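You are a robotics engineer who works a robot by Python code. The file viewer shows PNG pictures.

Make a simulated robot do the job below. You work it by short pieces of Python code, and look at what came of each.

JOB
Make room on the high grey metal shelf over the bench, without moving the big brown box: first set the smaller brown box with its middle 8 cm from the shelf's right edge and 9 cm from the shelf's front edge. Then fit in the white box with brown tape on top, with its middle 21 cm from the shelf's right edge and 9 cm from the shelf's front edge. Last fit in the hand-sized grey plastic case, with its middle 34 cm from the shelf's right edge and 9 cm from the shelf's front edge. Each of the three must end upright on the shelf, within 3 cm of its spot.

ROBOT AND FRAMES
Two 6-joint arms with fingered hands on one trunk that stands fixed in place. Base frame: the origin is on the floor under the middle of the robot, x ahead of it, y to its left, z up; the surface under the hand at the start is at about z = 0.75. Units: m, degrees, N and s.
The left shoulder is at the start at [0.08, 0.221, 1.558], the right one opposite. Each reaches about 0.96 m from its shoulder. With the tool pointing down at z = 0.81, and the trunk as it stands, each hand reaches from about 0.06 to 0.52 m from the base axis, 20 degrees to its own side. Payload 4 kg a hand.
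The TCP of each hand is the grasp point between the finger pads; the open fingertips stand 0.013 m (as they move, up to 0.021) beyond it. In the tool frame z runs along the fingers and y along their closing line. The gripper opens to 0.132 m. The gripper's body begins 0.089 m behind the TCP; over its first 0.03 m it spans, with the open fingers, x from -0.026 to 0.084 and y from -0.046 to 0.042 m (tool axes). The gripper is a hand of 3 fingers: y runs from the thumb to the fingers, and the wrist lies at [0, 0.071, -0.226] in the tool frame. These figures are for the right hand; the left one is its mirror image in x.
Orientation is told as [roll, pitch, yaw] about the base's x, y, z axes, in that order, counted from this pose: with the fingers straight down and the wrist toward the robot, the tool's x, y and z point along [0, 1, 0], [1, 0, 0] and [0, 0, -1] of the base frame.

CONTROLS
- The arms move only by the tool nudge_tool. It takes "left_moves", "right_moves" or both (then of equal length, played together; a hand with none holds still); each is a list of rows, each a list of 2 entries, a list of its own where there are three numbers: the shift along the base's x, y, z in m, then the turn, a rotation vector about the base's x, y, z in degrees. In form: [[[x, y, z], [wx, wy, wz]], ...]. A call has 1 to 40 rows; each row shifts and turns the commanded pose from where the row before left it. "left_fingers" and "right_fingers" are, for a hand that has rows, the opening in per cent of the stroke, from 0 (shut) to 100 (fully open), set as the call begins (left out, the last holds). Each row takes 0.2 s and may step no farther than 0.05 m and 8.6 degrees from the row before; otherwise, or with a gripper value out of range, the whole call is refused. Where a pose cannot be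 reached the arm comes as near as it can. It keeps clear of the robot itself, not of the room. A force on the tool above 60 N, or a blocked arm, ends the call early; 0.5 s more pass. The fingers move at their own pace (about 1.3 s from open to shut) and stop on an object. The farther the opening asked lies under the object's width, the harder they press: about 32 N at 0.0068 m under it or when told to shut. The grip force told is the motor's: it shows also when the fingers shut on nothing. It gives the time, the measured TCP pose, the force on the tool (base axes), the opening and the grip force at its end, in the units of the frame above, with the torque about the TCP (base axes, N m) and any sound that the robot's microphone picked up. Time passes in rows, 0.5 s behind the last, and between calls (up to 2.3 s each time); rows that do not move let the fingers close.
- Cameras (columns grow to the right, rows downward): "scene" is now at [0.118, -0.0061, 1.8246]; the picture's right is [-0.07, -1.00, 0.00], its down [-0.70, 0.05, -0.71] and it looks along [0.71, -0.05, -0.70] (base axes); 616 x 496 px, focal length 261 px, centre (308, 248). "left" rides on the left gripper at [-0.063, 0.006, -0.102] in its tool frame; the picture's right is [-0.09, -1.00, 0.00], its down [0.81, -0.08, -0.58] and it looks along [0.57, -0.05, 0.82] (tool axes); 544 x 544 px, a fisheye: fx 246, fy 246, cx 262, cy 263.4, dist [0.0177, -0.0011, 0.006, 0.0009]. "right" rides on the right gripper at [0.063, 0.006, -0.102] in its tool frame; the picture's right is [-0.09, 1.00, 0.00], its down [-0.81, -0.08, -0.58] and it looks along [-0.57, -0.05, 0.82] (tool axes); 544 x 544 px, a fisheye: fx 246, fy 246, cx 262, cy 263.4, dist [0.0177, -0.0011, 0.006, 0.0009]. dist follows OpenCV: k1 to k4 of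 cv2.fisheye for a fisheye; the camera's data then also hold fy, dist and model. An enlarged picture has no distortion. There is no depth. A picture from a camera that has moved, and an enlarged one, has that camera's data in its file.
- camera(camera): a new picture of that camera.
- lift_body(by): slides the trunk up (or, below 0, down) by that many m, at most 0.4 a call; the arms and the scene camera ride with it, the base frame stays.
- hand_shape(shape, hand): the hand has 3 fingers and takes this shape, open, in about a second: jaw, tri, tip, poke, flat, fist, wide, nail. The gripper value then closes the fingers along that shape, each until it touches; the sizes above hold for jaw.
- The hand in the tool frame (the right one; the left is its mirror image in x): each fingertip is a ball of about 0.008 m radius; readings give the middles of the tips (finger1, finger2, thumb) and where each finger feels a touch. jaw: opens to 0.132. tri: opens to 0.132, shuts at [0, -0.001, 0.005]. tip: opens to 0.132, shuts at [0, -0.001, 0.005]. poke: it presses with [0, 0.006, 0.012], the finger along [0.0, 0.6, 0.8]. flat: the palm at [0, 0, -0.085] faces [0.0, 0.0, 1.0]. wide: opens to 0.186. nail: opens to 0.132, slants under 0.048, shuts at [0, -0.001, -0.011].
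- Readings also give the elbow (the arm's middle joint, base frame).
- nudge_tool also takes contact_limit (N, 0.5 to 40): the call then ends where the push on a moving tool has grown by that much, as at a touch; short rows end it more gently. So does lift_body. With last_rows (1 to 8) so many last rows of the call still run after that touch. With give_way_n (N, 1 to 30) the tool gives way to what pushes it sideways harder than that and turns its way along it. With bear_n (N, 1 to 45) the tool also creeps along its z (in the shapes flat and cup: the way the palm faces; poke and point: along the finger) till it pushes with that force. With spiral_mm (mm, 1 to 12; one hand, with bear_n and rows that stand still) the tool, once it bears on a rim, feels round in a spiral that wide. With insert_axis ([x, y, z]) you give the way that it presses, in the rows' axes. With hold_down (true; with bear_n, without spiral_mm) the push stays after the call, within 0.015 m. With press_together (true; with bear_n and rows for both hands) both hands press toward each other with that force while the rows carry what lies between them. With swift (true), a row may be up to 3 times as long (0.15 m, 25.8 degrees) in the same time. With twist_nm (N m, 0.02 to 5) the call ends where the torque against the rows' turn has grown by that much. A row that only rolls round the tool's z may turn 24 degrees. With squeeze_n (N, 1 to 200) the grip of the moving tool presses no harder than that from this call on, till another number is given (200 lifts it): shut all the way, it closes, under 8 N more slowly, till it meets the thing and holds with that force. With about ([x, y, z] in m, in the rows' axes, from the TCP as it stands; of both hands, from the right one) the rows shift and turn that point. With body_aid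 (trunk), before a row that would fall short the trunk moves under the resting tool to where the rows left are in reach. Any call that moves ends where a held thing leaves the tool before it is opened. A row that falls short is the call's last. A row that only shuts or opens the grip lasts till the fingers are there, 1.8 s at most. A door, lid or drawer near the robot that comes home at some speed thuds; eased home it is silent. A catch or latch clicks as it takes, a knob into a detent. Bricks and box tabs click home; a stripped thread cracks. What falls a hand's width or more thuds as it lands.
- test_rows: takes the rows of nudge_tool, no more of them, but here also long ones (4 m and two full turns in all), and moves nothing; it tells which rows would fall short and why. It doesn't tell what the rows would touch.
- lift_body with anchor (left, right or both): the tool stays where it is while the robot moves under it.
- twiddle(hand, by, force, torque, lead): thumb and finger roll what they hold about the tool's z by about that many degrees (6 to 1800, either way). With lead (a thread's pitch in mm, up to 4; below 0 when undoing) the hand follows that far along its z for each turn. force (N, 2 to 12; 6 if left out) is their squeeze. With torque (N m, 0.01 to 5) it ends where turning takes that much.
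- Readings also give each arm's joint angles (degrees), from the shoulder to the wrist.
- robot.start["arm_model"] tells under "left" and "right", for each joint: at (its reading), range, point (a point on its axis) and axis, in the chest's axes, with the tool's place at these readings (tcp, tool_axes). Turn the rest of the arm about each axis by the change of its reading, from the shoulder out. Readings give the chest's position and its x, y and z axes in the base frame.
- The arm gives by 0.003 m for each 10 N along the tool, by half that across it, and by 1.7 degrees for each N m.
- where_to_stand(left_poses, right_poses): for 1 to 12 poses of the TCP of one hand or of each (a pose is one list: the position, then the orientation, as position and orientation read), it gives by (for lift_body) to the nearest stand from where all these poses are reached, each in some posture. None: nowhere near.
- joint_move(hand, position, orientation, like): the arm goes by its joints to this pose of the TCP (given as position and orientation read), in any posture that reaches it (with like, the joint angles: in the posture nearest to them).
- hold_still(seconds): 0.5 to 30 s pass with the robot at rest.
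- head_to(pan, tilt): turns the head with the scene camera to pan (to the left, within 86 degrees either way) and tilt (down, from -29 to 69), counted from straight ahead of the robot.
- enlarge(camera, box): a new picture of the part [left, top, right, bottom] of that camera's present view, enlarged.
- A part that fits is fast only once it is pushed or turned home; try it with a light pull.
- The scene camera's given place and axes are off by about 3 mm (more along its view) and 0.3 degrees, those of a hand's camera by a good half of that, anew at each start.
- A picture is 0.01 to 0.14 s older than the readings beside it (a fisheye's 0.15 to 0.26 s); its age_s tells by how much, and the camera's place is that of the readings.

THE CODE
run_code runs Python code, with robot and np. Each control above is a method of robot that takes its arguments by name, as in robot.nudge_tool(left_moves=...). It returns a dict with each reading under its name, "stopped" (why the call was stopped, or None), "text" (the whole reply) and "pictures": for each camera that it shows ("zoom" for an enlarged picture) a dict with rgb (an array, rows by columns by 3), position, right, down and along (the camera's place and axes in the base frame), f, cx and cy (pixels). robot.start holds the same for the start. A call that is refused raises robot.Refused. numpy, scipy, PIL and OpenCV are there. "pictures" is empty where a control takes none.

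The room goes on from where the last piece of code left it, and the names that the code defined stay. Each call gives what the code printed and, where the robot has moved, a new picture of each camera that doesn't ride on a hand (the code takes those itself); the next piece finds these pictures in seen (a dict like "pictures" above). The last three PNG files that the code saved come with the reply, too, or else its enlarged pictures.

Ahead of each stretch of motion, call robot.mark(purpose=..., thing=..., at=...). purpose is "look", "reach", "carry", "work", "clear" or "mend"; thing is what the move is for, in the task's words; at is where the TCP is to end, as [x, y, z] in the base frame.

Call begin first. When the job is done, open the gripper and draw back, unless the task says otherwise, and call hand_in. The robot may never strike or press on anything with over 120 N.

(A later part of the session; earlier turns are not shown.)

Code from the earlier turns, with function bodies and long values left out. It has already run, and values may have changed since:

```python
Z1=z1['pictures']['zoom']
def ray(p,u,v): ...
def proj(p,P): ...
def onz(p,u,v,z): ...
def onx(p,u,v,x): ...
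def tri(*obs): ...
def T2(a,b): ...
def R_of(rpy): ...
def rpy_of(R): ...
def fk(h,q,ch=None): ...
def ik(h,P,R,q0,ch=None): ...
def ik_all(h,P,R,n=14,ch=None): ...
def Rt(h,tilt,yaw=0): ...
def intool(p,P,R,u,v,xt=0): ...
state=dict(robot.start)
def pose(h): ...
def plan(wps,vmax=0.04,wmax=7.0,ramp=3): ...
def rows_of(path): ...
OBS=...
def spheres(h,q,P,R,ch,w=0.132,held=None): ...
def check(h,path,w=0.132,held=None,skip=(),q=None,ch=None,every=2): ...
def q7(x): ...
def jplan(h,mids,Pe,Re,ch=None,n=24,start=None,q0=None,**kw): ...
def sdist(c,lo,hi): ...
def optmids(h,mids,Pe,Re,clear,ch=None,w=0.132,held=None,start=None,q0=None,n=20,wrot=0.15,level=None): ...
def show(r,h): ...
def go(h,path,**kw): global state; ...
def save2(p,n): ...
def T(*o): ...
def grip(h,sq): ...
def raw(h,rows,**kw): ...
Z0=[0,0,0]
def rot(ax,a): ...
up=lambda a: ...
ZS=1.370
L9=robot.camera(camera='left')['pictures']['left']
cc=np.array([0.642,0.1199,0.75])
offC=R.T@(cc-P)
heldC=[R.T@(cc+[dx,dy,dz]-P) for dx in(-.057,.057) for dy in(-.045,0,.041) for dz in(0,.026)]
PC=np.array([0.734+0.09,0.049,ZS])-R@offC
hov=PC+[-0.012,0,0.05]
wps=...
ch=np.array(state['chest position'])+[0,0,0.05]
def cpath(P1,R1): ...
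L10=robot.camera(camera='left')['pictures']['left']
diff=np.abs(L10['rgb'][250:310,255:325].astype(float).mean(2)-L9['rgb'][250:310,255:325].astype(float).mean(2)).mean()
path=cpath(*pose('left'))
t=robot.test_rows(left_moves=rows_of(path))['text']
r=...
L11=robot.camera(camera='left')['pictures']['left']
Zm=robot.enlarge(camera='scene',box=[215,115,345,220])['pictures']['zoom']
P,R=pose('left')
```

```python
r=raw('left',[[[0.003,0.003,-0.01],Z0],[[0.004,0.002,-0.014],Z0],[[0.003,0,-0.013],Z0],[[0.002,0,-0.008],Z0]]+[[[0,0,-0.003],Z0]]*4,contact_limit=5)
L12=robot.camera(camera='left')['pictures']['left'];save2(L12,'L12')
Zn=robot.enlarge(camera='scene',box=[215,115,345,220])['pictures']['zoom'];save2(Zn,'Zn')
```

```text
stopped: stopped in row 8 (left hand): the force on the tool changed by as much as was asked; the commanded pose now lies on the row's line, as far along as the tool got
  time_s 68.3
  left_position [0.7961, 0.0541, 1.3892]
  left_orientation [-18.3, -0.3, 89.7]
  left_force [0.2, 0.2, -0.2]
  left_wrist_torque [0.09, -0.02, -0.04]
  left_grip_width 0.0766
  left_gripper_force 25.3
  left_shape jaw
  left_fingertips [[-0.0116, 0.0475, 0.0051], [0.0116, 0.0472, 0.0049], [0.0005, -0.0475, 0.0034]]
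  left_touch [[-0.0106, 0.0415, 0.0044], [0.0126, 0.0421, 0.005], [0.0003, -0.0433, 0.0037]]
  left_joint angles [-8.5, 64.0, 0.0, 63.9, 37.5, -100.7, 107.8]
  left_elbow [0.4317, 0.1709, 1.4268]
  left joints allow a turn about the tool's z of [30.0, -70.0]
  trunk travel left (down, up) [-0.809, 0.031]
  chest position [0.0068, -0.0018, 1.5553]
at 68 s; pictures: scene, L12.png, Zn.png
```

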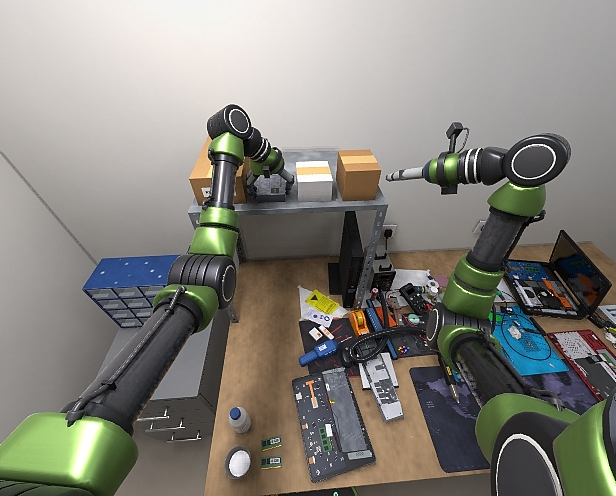

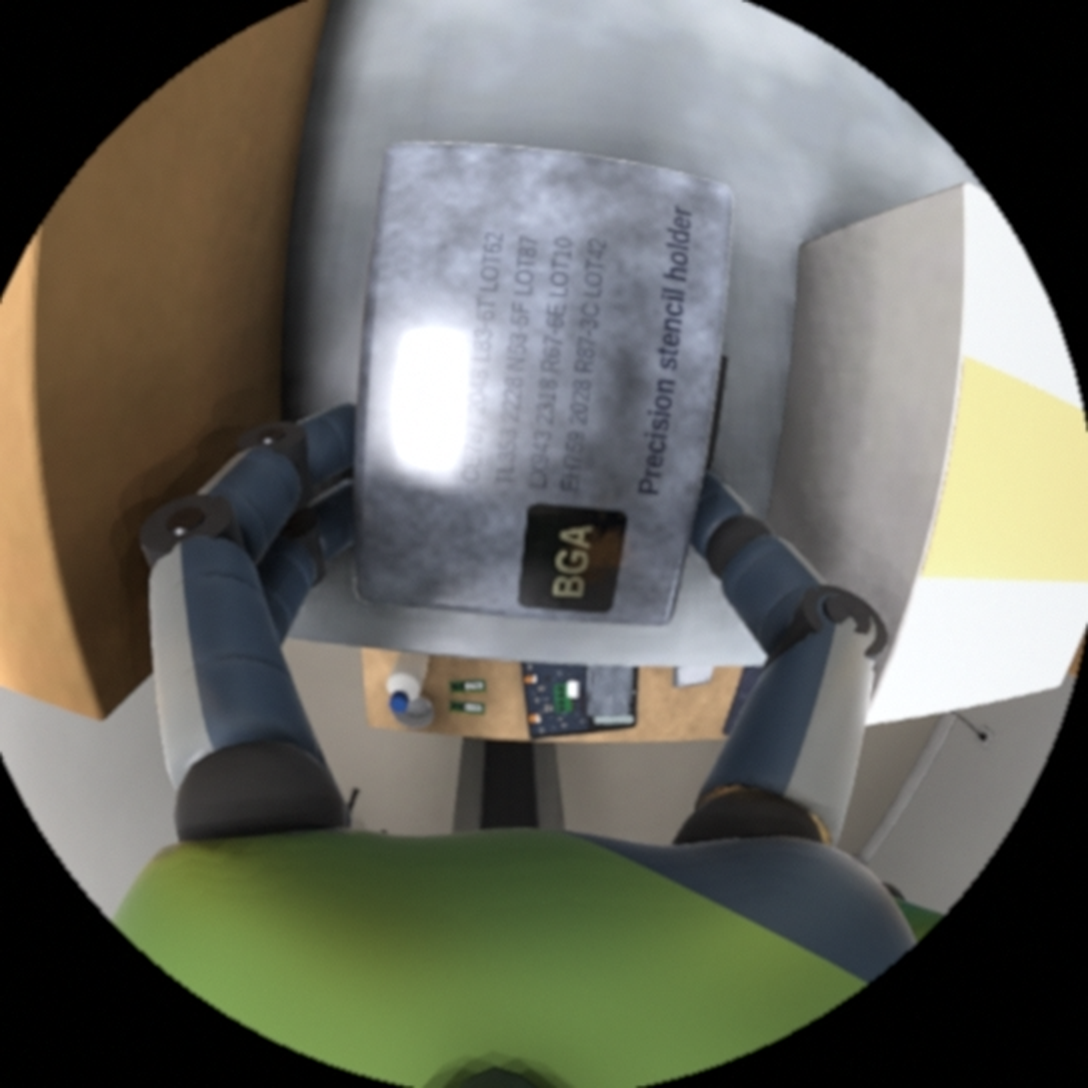

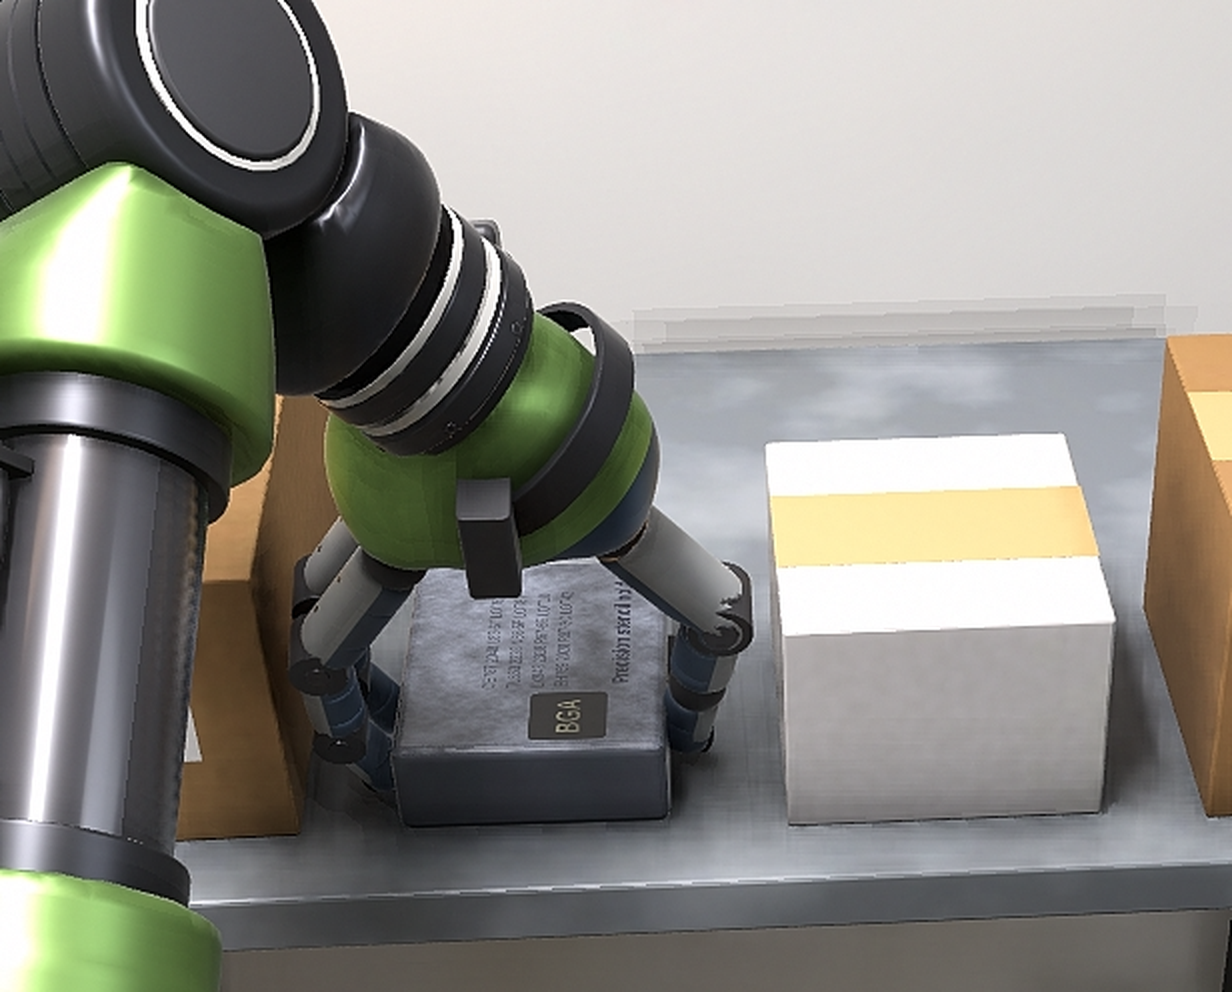

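```python
P,R=pose('left')
OBS['case']=([0.766,0.008,ZS],[0.881,0.095,1.396])
o1=P+[-0.085,-0.002,0.075];R1_=Rt('left',34)
p1=plan([(P,R),(P+[-0.018,-0.001,0.03],up(2)@R),(o1,R1_)],vmax=0.028,wmax=5,ramp=2)
end=np.array([0.63,0.22,1.47])
p2=plan([(o1,R1_),((0.665,0.10,1.472),Rt('left',46)),(end,Rt('left',56))],vmax=0.04,ramp=2)
q=check('left',p1,w=0.096);check('left',p2,q=q)
t=robot.test_rows(left_moves=rows_of(p1)+rows_of(p2))['text'];print(t)
if 'every row' in t:
    robot.mark(purpose='clear',thing='grey plastic case',at=end.tolist())
    r=raw('left',[[Z0,Z0]],left_fingers=73)
    if r['stopped'] is None and r['left_grip_width']>0.092 and not any(r.get('left_touch') or []):
        r=go('left',p1)
        L13=robot.camera(camera='left')['pictures']['left'];save2(L13,'L13')
        if r['stopped'] is None: r=go('left',p2,left_fingers=100)
Zo=robot.enlarge(camera='scene',box=[180,115,400,235])['pictures']['zoom'];save2(Zo,'Zo')
Zp=robot.enlarge(camera='scene',box=[245,135,395,220])['pictures']['zoom'];save2(Zp,'Zp')
```

```text
0 [0.7961 0.0541 1.3892] [  -8.   65.   62.   37. -100.  107.] err 0.0000
2 [0.7793 0.0531 1.4178] [  -9.   64.   70.   38. -104.  110.] err 0.0000
4 [0.7369 0.0523 1.4528] [ -10.   58.   89.   37. -108.  113.] err 0.0000
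6 [0.7111 0.0521 1.4642] [ -11.   54.  100.   36. -109.  114.] err 0.0000
{'shelf': (-0.001, 'f1', 0), 'big': (0.005, 'fm1', 0), 'white': (0.015, 'th', 3), 'case': (0.001, 'th', 0)}
0 [0.7111 0.0521 1.4642] [ -11.   54.  100.   36. -109.  114.] err 0.0000
2 [0.6812 0.0779 1.4701] [  -9.   48.  112.   36. -109.  112.] err 0.0000
4 [0.6462 0.1415 1.4719] [  -1.   40.  126.   42. -108.  107.] err 0.0000
6 [0.6309 0.2054 1.4706] [   9.   36.  130.   50. -107.  102.] err 0.0000
7 [0.63 0.22 1.47] [  11.   36.  130.   52. -107.  101.] err 0.0000
{'shelf': (0.076, 'f1', 0), 'big': (0.031, 'f2', 0), 'white': (0.041, 'th', 0), 'case': (0.076, 'f2', 0)}
every row is in reach
left fingertips at the last pose, as now bent (base frame): [[0.642, 0.267, 1.478], [0.628, 0.267, 1.458], [0.633, 0.172, 1.47]]
stopped: None
  time_s 69.4
  left_position [0.7984, 0.0548, 1.3891]
  left_orientation [-18.5, -0.1, 89.6]
  left_force [0.7, 0.1, 1.2]
  left_mean force [0.2, 0.1, 0.26]
  left_wrist_torque [-0.03, -0.01, -0.06]
  left_grip_width 0.0943
  left_gripper_force 0.0
  left_shape jaw
  left_fingertips [[-0.0114, 0.0558, 0.0044], [0.0114, 0.056, 0.0055], [-0.0011, -0.0582, 0.0048]]
  left_joint angles [-8.4, 64.1, 0.0, 63.6, 37.7, -100.4, 107.7]
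  left_elbow [0.4289, 0.1701, 1.4257]
  left joints allow a turn about the tool's z of [30.0, -70.0]
  trunk travel left (down, up) [-0.809, 0.031]
  chest position [0.0067, -0.0018, 1.5554]
stopped: None
  time_s 71.2
  left_position [0.7138, 0.0521, 1.4646]
  left_orientation [-33.7, 0.4, 90.1]
  left_force [0.5, -0.6, -0.1]
  left_wrist_torque [-0.02, -0.01, 0.0]
  left_grip_width 0.0944
  left_gripper_force 0.1
  left_shape jaw
  left_fingertips [[-0.0114, 0.0558, 0.0044], [0.0114, 0.056, 0.0055], [-0.0011, -0.0582, 0.0048]]
  left_joint angles [-10.7, 53.6, 0.0, 99.9, 36.1, -108.8, 114.3]
  left_elbow [0.3995, 0.1645, 1.3668]
  left joints allow a turn about the tool's z of [10.0, -70.0]
  trunk travel left (down, up) [-0.809, 0.031]
  chest position [0.0065, -0.0006, 1.5556]
stopped: None
  time_s 73.2
  left_position [0.6287, 0.2237, 1.4726]
  left_orientation [-55.6, 0.4, 89.6]
  left_force [-0.1, 0.1, -0.5]
  left_wrist_torque [-0.02, -0.01, -0.03]
  left_grip_width 0.131
  left_gripper_force 0.0
  left_shape jaw
  left_fingertips [[-0.0124, 0.0742, 0.0045], [0.0123, 0.0739, 0.005], [-0.0002, -0.075, 0.004]]
  left_joint angles [11.8, 35.9, 0.0, 130.9, 53.4, -107.7, 102.3]
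  left_elbow [0.3254, 0.2723, 1.2746]
  left joints allow a turn about the tool's z of [10.0, -80.0]
  trunk travel left (down, up) [-0.809, 0.031]
  chest position [0.0042, 0.0001, 1.5574]
at 73 s; pictures: scene, L13.png, Zo.png, Zp.png
```

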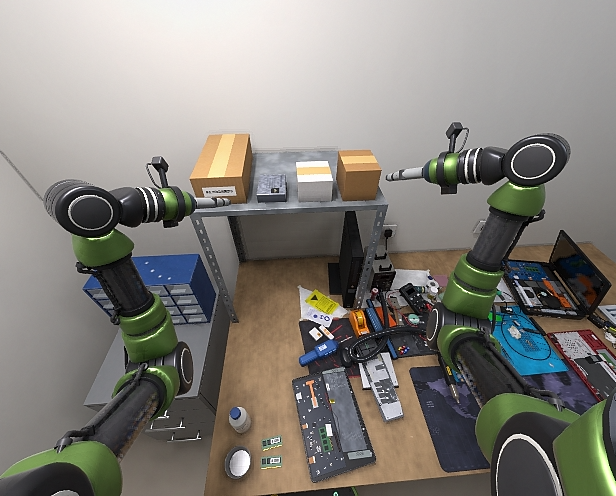

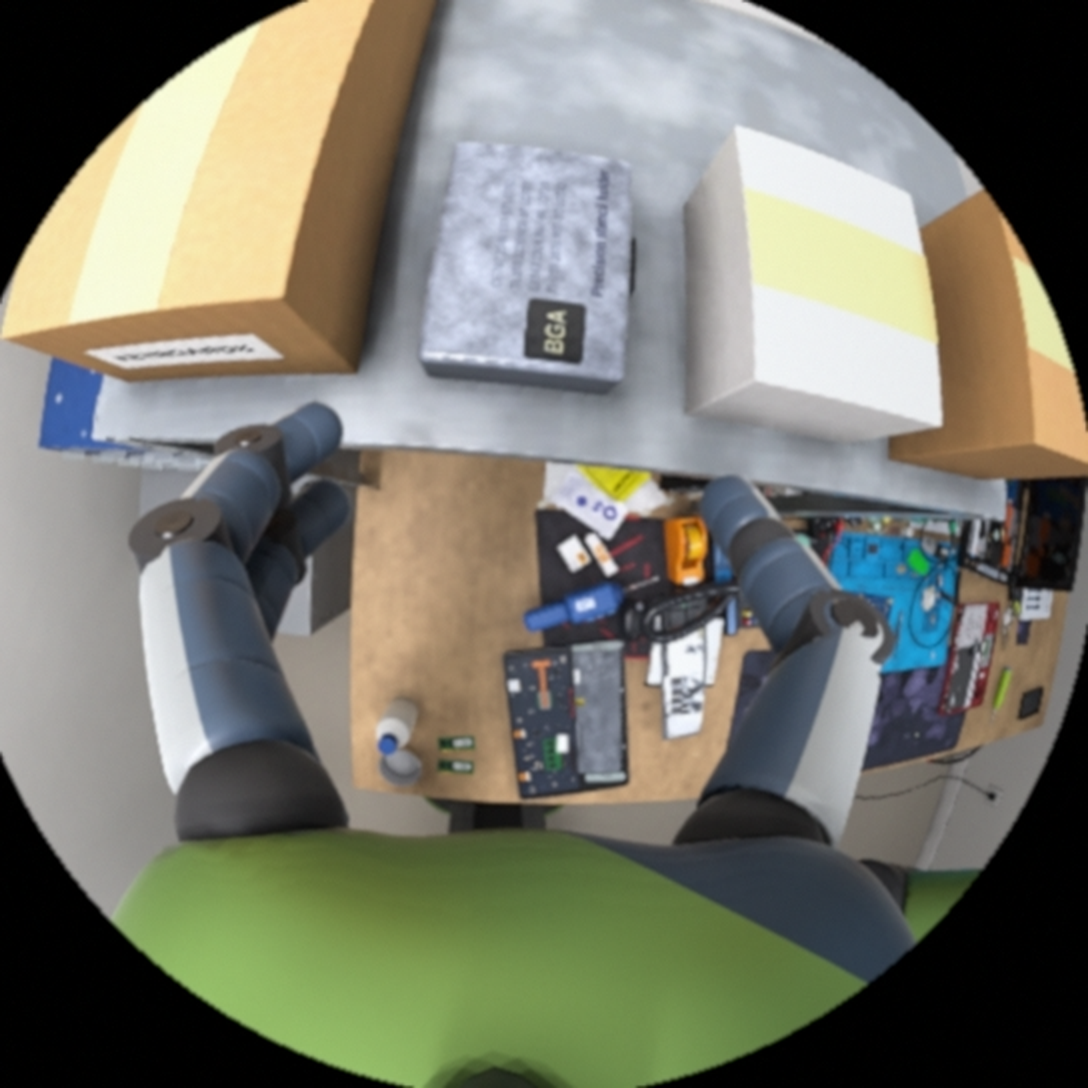

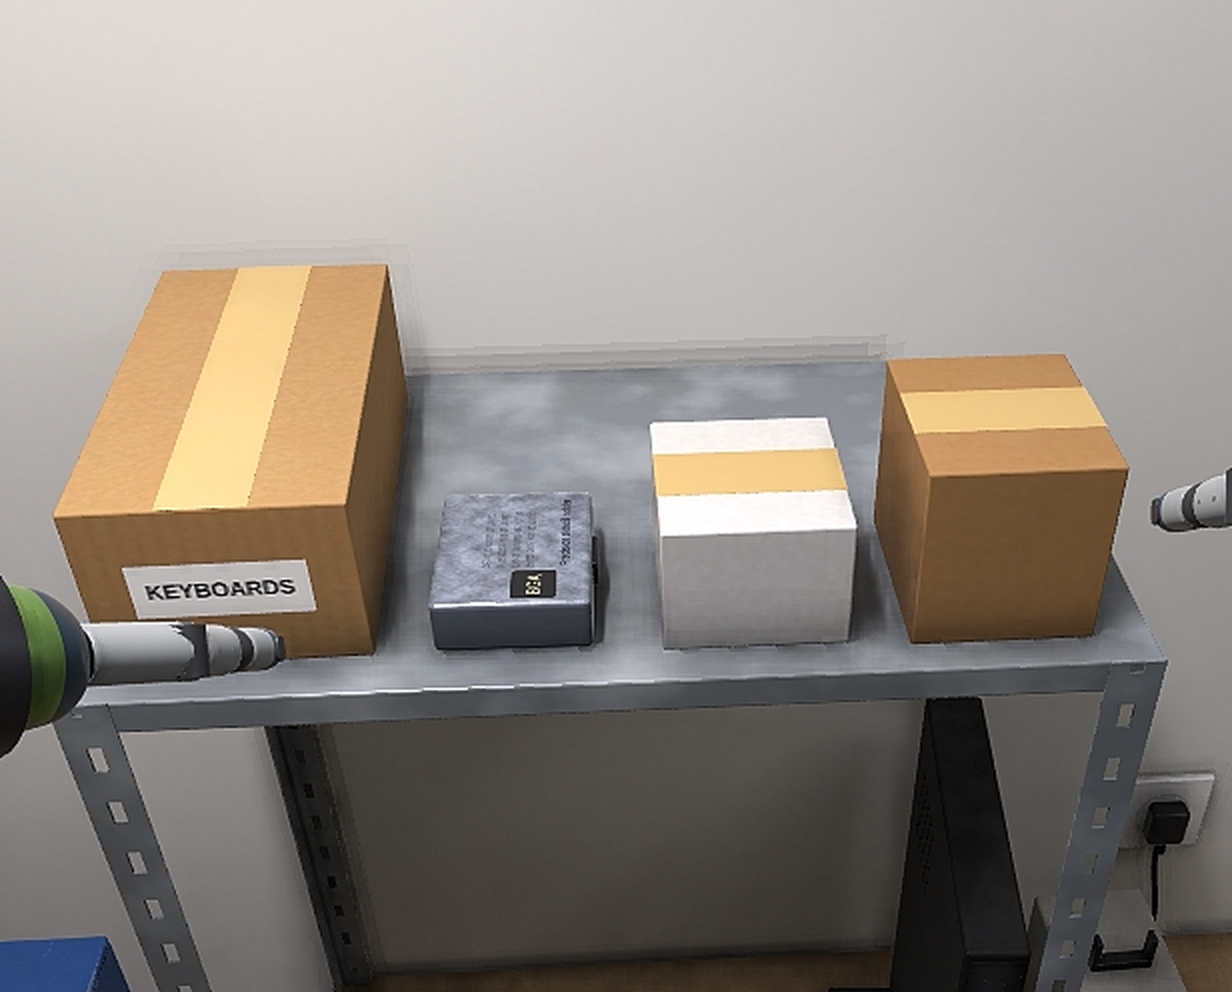

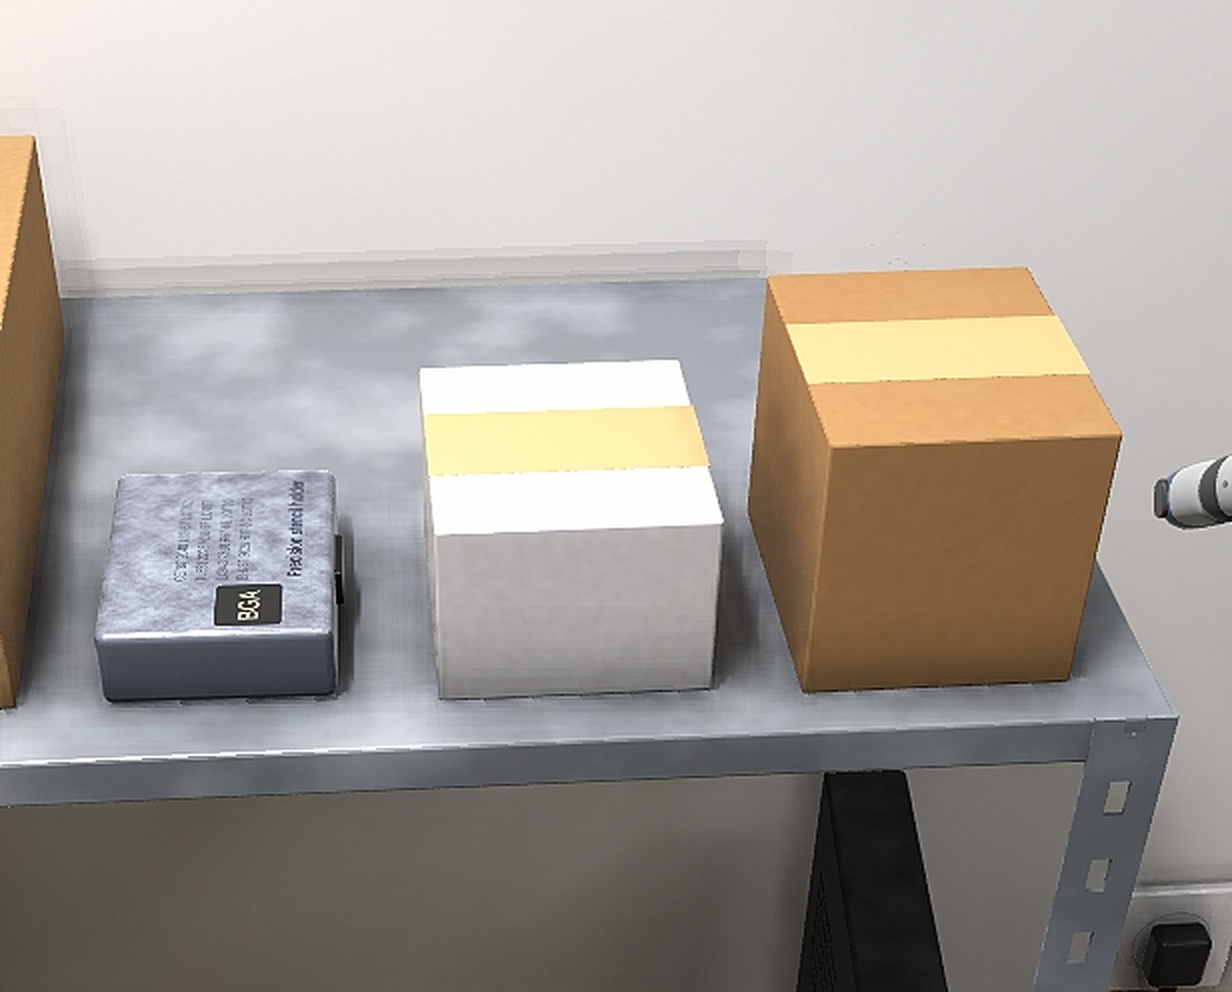

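```python
fr=onz(Zp,1178/2,717/2,ZS);print('corner',fr)
for n,z,uv in[('brown',1.468,[(767,276),(1026,267),(1121,435),(831,447)]),('white',1.439,[(419,368),(678,360),(723,523),(435,535)]),('case',1.396,[(119,474),(334,469),(335,632),(94,639)])]:
    c=np.array([onz(Zp,u/2,v/2,z) for u,v in uv]).mean(0);print(n,'from right %.3f from front %.3f'%(c[1]-fr[1],c[0]-fr[0]-0.001))
print('big start',[onz(Z1,u/2,v/2,1.459) for u,v in[(55,408),(347,396),(387,154)]])
print('big now  ',[onz(Zo,u/2,v/2,1.459) for u,v in[(54,517),(346,505),(387,264)]])
```

```text
corner [ 0.7396 -0.2923  1.37  ]
brown from right 0.083 from front 0.091
white from right 0.216 from front 0.089
case from right 0.345 from front 0.096
big start [array([0.774 , 0.2669, 1.459 ]), array([0.7751, 0.127 , 1.459 ]), array([1.0784, 0.1335, 1.459 ])]
big now   [array([0.774 , 0.2668, 1.459 ]), array([0.7751, 0.1269, 1.459 ]), array([1.078 , 0.1329, 1.459 ])]
at 73 s; pictures: none, as the robot has not moved
```

Request:
hand_in()

```text
Handed in.
```

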